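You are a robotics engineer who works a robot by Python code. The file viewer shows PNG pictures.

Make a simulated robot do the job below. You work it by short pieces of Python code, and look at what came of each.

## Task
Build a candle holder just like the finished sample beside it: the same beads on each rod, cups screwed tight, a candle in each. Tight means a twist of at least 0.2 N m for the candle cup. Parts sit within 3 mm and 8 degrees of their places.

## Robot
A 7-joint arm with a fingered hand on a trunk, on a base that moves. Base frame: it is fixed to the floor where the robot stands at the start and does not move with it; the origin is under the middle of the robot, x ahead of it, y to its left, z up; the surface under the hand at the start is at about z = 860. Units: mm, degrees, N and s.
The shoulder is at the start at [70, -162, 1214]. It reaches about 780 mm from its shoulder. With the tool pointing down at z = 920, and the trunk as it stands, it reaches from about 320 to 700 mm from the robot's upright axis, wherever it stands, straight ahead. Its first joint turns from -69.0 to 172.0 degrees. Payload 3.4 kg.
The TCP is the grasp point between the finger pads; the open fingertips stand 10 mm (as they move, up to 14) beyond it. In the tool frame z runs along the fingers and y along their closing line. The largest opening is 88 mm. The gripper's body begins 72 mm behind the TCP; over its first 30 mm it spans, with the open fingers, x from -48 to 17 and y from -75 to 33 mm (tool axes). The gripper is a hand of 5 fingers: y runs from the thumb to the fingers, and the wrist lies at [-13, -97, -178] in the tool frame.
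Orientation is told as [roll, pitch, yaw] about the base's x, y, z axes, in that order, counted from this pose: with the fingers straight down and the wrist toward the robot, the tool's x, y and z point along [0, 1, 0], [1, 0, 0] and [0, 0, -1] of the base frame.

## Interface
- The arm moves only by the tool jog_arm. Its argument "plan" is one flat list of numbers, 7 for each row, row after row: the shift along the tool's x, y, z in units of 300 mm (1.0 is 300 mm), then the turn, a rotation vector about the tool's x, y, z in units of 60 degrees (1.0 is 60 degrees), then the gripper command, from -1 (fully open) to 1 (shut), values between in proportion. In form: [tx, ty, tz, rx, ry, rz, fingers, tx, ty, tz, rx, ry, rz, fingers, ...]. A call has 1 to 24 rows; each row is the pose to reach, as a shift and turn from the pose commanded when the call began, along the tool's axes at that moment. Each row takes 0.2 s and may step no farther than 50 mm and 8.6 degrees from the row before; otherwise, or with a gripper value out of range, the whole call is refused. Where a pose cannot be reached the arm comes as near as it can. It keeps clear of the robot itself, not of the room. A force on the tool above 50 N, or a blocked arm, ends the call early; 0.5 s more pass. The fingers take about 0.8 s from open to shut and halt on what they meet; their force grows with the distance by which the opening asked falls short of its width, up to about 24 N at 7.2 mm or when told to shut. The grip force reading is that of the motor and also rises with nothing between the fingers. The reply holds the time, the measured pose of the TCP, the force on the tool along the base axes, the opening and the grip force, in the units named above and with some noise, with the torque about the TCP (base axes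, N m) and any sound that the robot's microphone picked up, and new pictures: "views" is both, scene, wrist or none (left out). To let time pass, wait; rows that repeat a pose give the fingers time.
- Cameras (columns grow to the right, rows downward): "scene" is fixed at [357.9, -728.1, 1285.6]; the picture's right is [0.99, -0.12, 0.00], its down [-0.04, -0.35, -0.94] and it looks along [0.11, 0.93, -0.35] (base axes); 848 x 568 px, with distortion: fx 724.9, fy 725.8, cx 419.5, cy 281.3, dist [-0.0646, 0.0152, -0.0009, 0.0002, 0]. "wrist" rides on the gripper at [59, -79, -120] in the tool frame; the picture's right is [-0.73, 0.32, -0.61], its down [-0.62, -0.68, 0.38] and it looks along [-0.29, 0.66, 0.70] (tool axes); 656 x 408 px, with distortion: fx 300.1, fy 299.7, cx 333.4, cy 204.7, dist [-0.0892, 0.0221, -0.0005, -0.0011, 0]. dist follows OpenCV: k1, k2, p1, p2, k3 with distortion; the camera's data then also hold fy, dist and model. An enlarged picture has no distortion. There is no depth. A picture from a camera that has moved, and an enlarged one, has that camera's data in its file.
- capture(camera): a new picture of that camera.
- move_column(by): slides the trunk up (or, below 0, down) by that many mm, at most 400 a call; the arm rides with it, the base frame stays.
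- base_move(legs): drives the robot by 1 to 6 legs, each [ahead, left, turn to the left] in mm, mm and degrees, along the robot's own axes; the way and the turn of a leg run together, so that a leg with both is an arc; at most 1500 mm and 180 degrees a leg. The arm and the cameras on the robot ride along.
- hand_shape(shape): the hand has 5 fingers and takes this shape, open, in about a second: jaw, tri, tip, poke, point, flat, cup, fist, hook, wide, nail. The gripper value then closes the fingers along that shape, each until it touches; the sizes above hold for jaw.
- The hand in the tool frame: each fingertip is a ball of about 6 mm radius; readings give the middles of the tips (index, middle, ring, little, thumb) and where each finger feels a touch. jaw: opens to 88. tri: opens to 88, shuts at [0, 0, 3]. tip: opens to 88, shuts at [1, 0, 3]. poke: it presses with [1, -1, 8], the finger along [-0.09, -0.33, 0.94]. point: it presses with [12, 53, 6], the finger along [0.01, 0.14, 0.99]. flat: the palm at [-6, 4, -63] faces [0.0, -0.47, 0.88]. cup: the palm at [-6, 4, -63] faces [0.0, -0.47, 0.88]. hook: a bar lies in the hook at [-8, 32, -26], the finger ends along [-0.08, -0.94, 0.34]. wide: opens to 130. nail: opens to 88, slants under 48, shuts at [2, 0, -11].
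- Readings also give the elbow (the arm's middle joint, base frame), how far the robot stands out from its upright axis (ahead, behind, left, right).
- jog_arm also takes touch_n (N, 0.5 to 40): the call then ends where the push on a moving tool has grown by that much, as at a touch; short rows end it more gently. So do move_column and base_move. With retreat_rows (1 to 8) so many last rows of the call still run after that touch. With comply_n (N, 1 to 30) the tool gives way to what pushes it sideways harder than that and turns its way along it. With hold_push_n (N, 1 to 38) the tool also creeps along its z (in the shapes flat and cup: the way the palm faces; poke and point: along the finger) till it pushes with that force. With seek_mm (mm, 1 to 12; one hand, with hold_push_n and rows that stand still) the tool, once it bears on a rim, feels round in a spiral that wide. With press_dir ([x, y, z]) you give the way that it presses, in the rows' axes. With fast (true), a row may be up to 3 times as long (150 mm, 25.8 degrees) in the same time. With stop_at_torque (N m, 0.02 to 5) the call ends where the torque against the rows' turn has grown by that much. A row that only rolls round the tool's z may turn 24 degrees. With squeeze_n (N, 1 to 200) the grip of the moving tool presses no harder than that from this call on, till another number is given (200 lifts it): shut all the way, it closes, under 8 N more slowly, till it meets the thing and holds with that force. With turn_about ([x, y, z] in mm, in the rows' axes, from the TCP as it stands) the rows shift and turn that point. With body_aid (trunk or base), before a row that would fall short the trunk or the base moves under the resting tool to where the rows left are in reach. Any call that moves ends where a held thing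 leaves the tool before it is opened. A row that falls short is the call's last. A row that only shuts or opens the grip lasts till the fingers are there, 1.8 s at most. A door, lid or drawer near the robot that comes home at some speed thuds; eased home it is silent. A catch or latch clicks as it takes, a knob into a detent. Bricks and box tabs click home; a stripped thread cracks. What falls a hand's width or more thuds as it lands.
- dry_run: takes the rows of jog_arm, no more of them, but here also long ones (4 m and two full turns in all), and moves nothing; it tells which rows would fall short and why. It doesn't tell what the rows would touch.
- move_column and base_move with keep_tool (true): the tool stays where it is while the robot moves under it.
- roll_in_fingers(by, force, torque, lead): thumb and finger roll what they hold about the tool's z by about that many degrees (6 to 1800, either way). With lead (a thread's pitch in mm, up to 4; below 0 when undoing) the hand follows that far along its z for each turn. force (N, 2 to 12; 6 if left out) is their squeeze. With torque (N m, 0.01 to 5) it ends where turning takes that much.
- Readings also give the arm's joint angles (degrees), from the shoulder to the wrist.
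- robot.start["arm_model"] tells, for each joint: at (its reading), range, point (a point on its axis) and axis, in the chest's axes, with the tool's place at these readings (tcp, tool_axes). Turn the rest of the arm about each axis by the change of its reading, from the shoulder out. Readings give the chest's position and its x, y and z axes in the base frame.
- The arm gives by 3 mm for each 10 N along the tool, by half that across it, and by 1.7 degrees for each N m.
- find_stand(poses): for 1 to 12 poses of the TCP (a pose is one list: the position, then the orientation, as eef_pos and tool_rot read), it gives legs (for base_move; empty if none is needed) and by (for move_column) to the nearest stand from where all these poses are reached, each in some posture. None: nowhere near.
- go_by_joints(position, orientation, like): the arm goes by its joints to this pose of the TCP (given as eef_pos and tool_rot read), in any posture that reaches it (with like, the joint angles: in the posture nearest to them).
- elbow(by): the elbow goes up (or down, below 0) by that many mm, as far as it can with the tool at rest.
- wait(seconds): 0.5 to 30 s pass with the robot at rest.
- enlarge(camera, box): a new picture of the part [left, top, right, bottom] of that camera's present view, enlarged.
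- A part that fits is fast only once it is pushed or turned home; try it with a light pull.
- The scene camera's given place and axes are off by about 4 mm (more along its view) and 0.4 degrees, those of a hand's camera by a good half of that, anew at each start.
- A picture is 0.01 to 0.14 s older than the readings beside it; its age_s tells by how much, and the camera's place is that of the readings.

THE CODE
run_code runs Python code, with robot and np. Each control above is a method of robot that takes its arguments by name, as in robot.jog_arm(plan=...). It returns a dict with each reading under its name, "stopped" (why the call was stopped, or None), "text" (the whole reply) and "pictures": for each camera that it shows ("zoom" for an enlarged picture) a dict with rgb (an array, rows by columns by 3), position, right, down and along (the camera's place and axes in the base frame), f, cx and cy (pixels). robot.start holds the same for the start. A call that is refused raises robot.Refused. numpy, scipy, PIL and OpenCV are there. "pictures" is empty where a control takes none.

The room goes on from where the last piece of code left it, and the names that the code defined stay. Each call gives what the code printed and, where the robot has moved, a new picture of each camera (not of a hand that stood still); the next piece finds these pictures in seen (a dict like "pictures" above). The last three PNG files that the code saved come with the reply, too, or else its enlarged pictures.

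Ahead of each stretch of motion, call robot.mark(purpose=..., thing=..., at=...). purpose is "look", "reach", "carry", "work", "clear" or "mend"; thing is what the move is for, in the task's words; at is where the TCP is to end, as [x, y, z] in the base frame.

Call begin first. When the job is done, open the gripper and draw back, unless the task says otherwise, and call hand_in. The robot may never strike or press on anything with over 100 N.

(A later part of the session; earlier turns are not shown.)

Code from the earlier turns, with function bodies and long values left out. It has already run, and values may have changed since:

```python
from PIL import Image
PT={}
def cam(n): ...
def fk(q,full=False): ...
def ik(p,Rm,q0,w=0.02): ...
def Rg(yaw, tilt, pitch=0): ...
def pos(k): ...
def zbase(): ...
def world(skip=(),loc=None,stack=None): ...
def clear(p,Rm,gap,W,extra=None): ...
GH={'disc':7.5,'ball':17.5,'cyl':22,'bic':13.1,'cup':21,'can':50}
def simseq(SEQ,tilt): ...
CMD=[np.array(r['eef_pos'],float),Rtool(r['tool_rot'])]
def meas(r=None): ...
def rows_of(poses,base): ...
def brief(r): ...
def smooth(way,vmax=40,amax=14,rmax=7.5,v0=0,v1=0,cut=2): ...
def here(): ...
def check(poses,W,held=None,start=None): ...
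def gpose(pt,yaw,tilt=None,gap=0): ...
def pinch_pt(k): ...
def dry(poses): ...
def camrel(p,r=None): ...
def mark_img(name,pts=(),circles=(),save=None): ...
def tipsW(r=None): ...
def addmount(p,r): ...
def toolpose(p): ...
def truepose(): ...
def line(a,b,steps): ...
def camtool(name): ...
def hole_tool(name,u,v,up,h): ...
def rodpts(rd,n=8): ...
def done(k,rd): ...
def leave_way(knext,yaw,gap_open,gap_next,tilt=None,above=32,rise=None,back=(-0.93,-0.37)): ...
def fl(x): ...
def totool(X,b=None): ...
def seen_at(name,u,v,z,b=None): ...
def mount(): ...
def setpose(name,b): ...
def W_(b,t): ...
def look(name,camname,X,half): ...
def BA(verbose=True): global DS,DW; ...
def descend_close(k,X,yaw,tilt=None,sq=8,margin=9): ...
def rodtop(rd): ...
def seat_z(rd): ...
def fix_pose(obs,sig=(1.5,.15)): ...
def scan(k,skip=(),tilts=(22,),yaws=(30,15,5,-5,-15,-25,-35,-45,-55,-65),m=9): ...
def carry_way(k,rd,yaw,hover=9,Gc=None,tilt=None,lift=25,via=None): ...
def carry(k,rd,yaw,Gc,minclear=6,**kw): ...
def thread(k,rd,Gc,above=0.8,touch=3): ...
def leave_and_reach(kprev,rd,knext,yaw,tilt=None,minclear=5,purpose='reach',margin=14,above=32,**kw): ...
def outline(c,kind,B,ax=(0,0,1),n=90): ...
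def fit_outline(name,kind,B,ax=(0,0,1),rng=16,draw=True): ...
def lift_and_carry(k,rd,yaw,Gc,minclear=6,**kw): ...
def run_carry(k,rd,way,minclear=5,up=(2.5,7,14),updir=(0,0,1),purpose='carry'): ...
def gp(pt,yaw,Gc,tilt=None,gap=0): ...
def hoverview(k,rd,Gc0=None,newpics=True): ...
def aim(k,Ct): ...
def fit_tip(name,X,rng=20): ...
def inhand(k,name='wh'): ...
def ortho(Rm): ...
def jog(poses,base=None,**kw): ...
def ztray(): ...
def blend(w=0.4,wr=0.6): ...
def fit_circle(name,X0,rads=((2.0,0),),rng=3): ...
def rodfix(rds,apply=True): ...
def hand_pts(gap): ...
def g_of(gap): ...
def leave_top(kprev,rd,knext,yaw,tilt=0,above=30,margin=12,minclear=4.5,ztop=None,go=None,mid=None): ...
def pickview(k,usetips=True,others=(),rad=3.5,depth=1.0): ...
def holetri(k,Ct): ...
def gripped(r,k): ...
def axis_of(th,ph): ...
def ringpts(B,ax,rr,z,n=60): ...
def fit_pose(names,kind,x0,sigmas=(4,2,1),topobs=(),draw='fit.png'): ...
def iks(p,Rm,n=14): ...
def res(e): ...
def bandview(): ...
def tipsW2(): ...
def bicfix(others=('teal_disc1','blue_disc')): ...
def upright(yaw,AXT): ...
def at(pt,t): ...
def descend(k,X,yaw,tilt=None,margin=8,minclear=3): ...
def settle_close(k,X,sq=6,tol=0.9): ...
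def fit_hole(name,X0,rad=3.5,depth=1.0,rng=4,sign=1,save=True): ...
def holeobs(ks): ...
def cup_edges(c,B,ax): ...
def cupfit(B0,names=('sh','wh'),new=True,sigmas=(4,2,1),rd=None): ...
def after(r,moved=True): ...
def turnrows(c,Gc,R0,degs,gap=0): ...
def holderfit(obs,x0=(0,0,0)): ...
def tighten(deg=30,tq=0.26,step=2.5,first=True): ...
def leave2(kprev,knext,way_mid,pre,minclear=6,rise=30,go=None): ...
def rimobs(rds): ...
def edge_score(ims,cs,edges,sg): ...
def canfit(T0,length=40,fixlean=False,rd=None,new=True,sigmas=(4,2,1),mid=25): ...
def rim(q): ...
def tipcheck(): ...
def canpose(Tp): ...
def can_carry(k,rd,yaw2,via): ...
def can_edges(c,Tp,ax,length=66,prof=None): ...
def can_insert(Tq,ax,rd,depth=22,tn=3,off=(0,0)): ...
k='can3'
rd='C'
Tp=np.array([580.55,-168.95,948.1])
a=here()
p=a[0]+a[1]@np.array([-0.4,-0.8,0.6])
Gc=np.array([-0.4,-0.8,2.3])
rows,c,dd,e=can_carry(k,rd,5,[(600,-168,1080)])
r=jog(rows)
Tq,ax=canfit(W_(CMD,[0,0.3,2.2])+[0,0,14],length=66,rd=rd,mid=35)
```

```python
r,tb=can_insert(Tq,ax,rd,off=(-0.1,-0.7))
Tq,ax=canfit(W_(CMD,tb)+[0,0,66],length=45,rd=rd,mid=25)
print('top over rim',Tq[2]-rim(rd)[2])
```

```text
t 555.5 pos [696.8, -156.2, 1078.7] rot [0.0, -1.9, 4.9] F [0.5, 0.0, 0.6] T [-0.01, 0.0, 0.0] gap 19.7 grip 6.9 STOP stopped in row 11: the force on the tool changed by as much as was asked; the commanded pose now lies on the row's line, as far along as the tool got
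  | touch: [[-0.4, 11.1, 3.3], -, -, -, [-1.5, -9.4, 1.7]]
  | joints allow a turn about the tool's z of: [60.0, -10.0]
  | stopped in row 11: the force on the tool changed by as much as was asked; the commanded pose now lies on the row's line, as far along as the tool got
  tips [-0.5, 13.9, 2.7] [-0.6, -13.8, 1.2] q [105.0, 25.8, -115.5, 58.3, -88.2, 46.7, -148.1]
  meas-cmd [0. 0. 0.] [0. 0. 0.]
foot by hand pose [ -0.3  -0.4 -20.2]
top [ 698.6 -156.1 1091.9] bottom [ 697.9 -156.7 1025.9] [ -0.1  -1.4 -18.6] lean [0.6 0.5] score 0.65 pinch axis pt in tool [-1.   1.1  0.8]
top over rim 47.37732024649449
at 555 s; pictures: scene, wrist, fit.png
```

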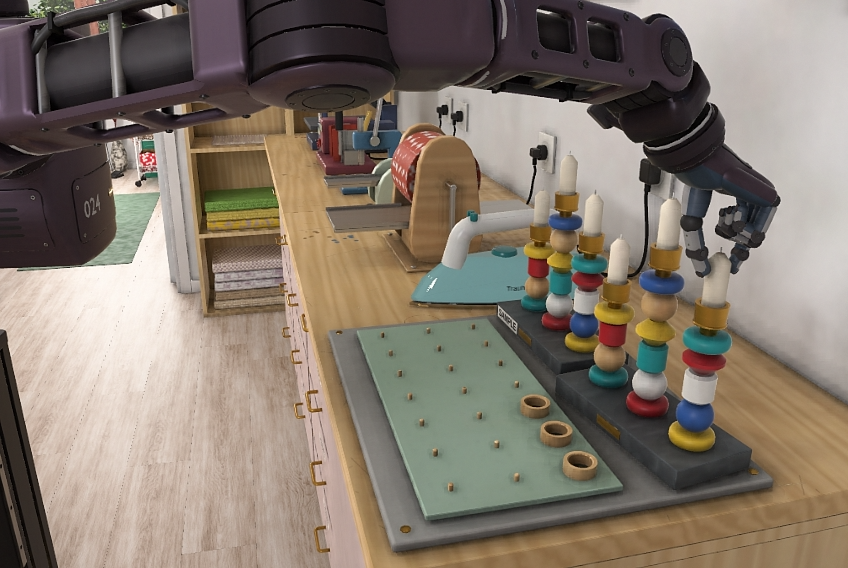

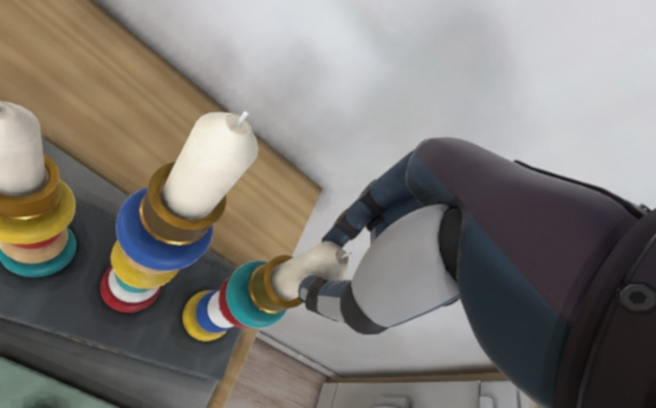

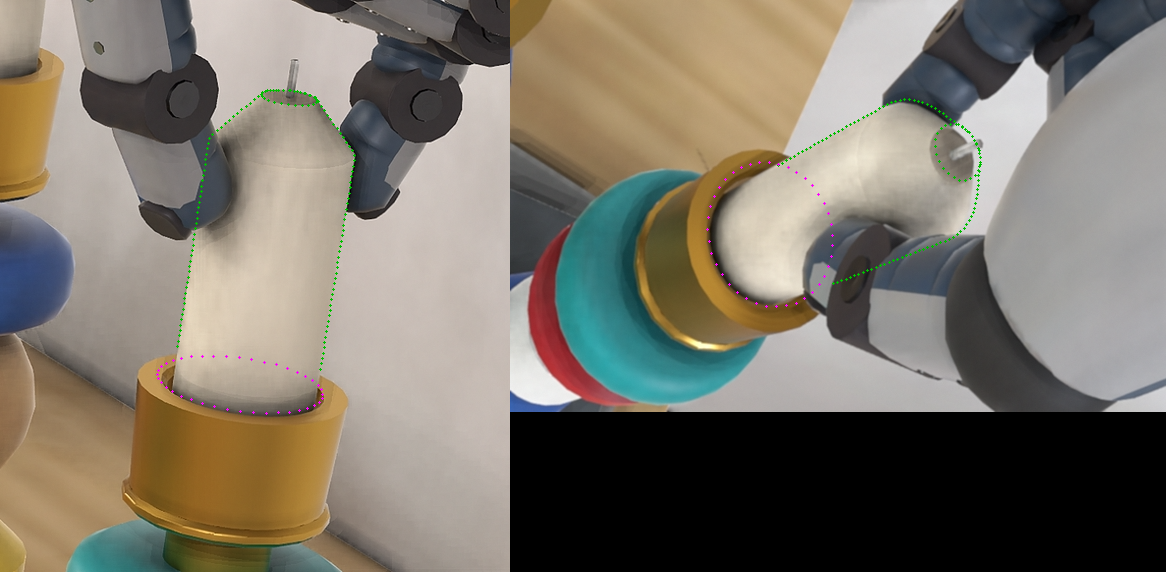

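```python
done('can3','C');blend(0.4)
end=(np.array([545,-165,1135.]),Rg(0,0),50)
leg=leave2('can3',None,[((630,-160,1134),.5,40)],end,rise=52,go=33)
c2=check(leg[2:],world(),start=leg[1]);assert c2[0]>4.5 and 'every row' in dry(leg)
a=here()
robot.mark(purpose='clear',thing='candle',at=fl(end[0]));jog([(a[0],a[1],30)])
r=jog(leg);assert not r['stopped'];blend()
z=robot.enlarge(camera='scene',box=[490,140,770,328])['pictures']['zoom'];Image.fromarray(z['rgb']).save('a.png')
z=robot.enlarge(camera='scene',box=[490,280,790,490])['pictures']['zoom'];Image.fromarray(z['rgb']).save('b.png')
```

```text
readings-cmd [ 0.2 -0.9  1.1]
8 (np.float64(27.8), 'cup2', 0) (np.float64(8.2), 'can3', 0) every row is in reach
[2.1, 5.6, 23.3, 33.1, 61.5, 88.0, 103.5, 109.3]
t 556.8 pos [697.1, -156.3, 1078.3] rot [0.1, -1.9, 4.9] F [-0.5, -0.3, 0.2] T [0.01, 0.0, -0.02] gap 31.3 grip 0.0  
  | mean force: [0.1, -0.13, 0.47]
  | joints allow a turn about the tool's z of: [60.0, -10.0]
  tips [0.1, 21.0, 2.9] [0.5, -20.6, 1.8] q [105.0, 25.9, -115.6, 58.4, -88.3, 46.7, -148.0]
  meas-cmd [-0.2 -0.6 -0.8] [ 0.1 -0.   0. ]
t 558.9 pos [544.4, -166.9, 1134.8] rot [-0.5, -0.4, 0.2] F [0.0, 0.4, -0.6] T [-0.03, 0.03, -0.02] gap 47.2 grip 0.0  
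  | joints allow a turn about the tool's z of: [70.0, -30.0]
  tips [-0.2, 31.6, 2.2] [0.1, -31.2, 1.8] q [126.1, 45.6, -121.0, 107.0, -101.5, 60.1, -115.8]
  meas-cmd [-0.6 -1.9 -0.2] [-0.5 -0.4  0.2]
  readings-cmd [-0.5 -1.9 -0.3]
at 559 s; pictures: scene, wrist, a.png, b.png
```

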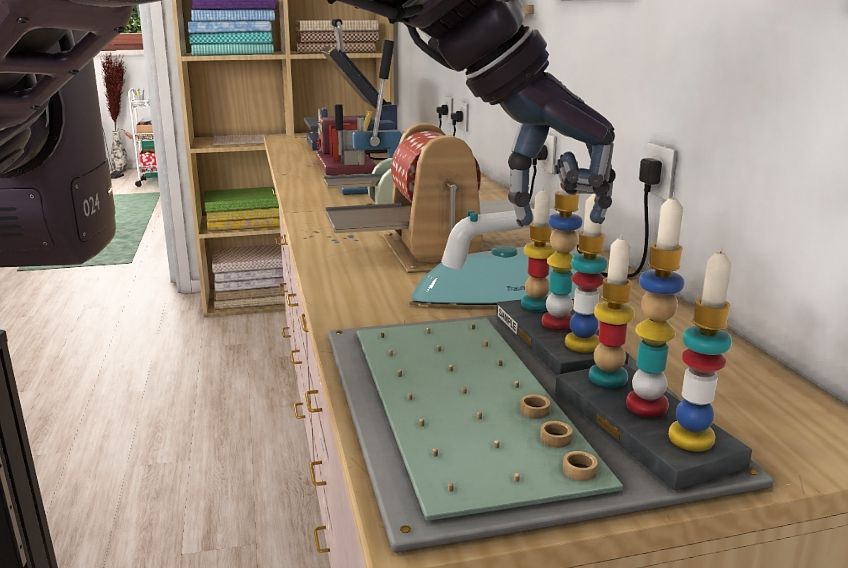

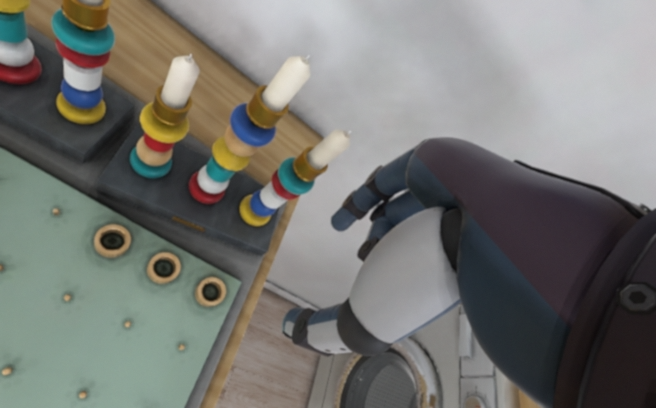

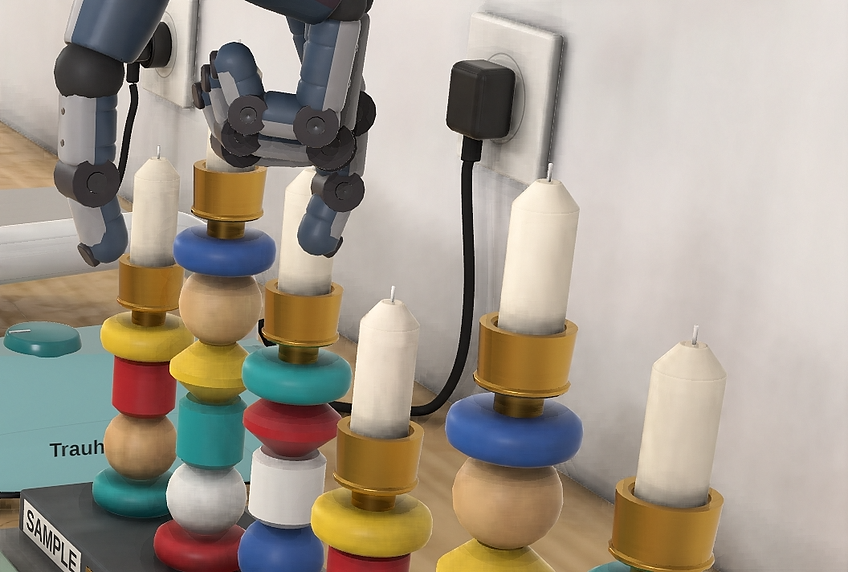

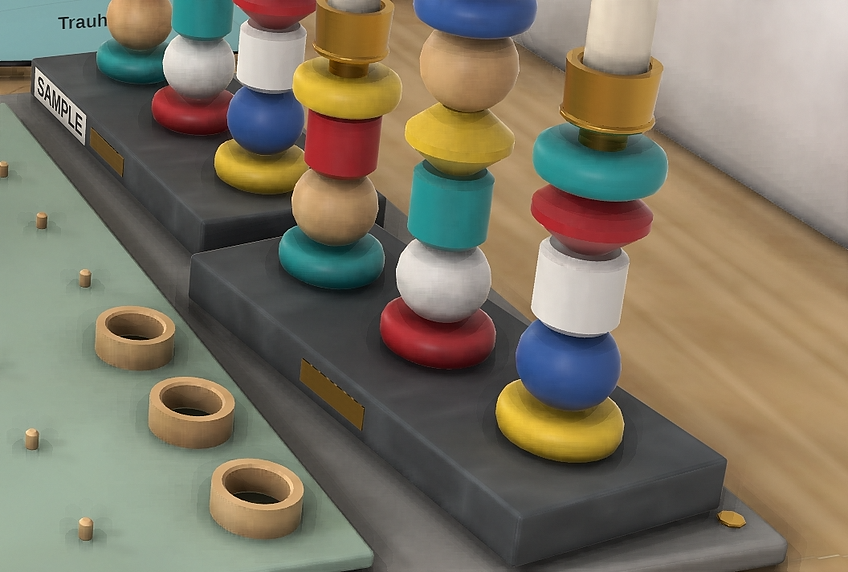

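```python
for q in 'ABC':
    Tq,ax=canfit(rim(q)+[0,0,47.7],length=44,rd=q,mid=20)
    print(q,'top over rim',round(Tq[2]-rim(q)[2],1),'top off axis',np.round(Tq[:2]-rim(q)[:2],1),'| sample top z',round(PT['sw'+q][2]-5.9,1),'mine',round(Tq[2],1))
sc=robot.capture(camera='scene')['pictures']['scene']['rgb'];s0=robot.start['pictures']['scene']['rgb']
box=(290,90,790,560)
Image.fromarray(np.hstack([np.array(Image.fromarray(i).crop(box).resize((700,658),Image.LANCZOS)) for i in(s0,sc)])).save('a.png')
```

```text
top [ 660.9  -20.2 1066. ] bottom [ 659.   -23.  1000.1] [ -1.2  -1.8 -18.5] lean [1.7 2.4] score 1.1 pinch axis pt in tool [145.2 115.6  82.5]
A top over rim 47.4 top off axis [0.7 0.9] | sample top z 1066.9 mine 1066.0
top [ 680.1  -89.2 1126. ] bottom [ 679.9  -89.3 1060. ] [  0.8  -1.  -18.4] lean [0.1 0.1] score 0.98 pinch axis pt in tool [ 76.4 135.3  23. ]
B top over rim 47.6 top off axis [ 1.  -0.9] | sample top z 1127.0 mine 1126.0
top [ 698.2 -156.5 1092.1] bottom [ 698.2 -156.6 1026.1] [  0.3  -1.3 -18.4] lean [-0.   0.1] score 0.57 pinch axis pt in tool [  9.3 153.2  57.3]
C top over rim 47.6 top off axis [ 0.3 -1.2] | sample top z 1092.8 mine 1092.1
at 559 s; pictures: fit.png, a.png
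```

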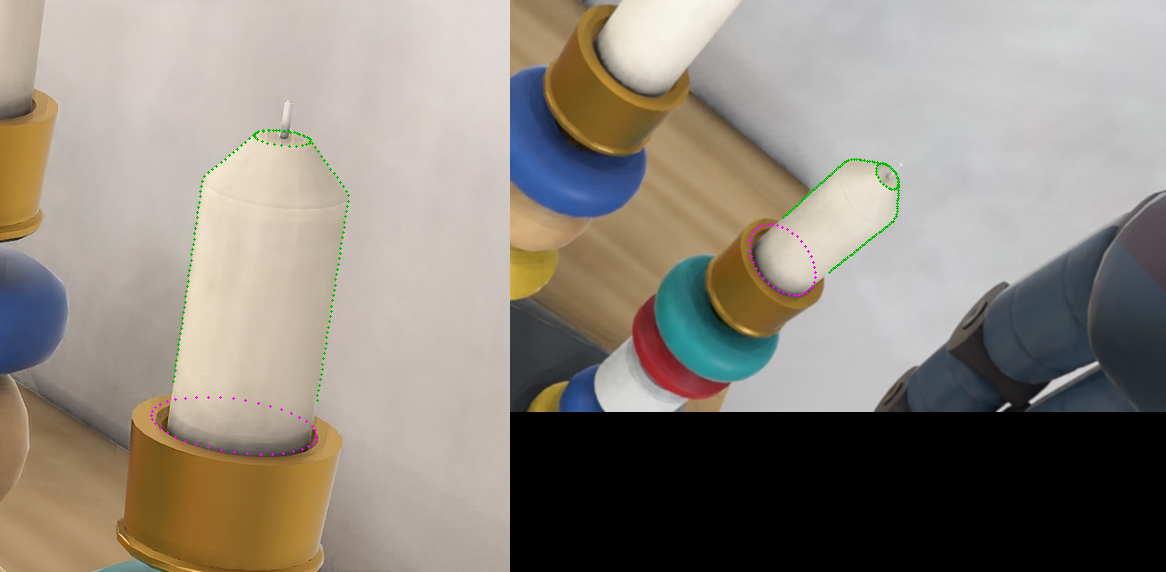

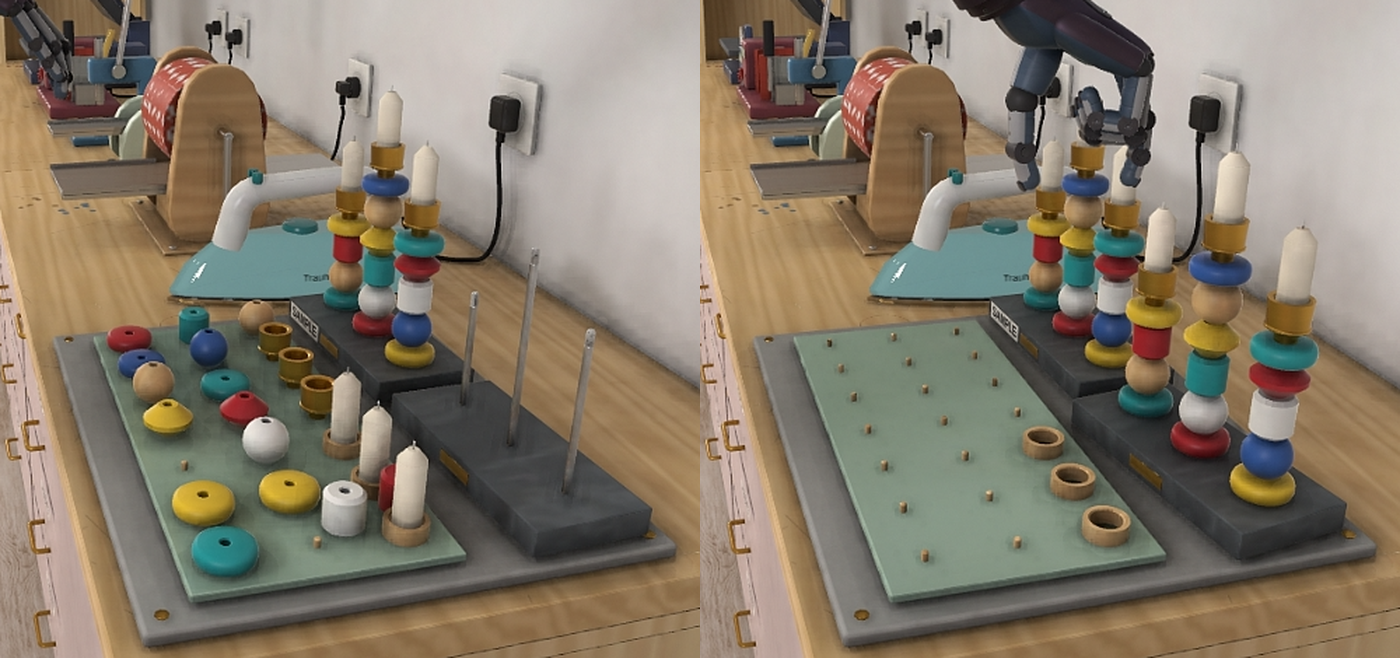

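Request:
hand_in()

```text
Handed in.
```

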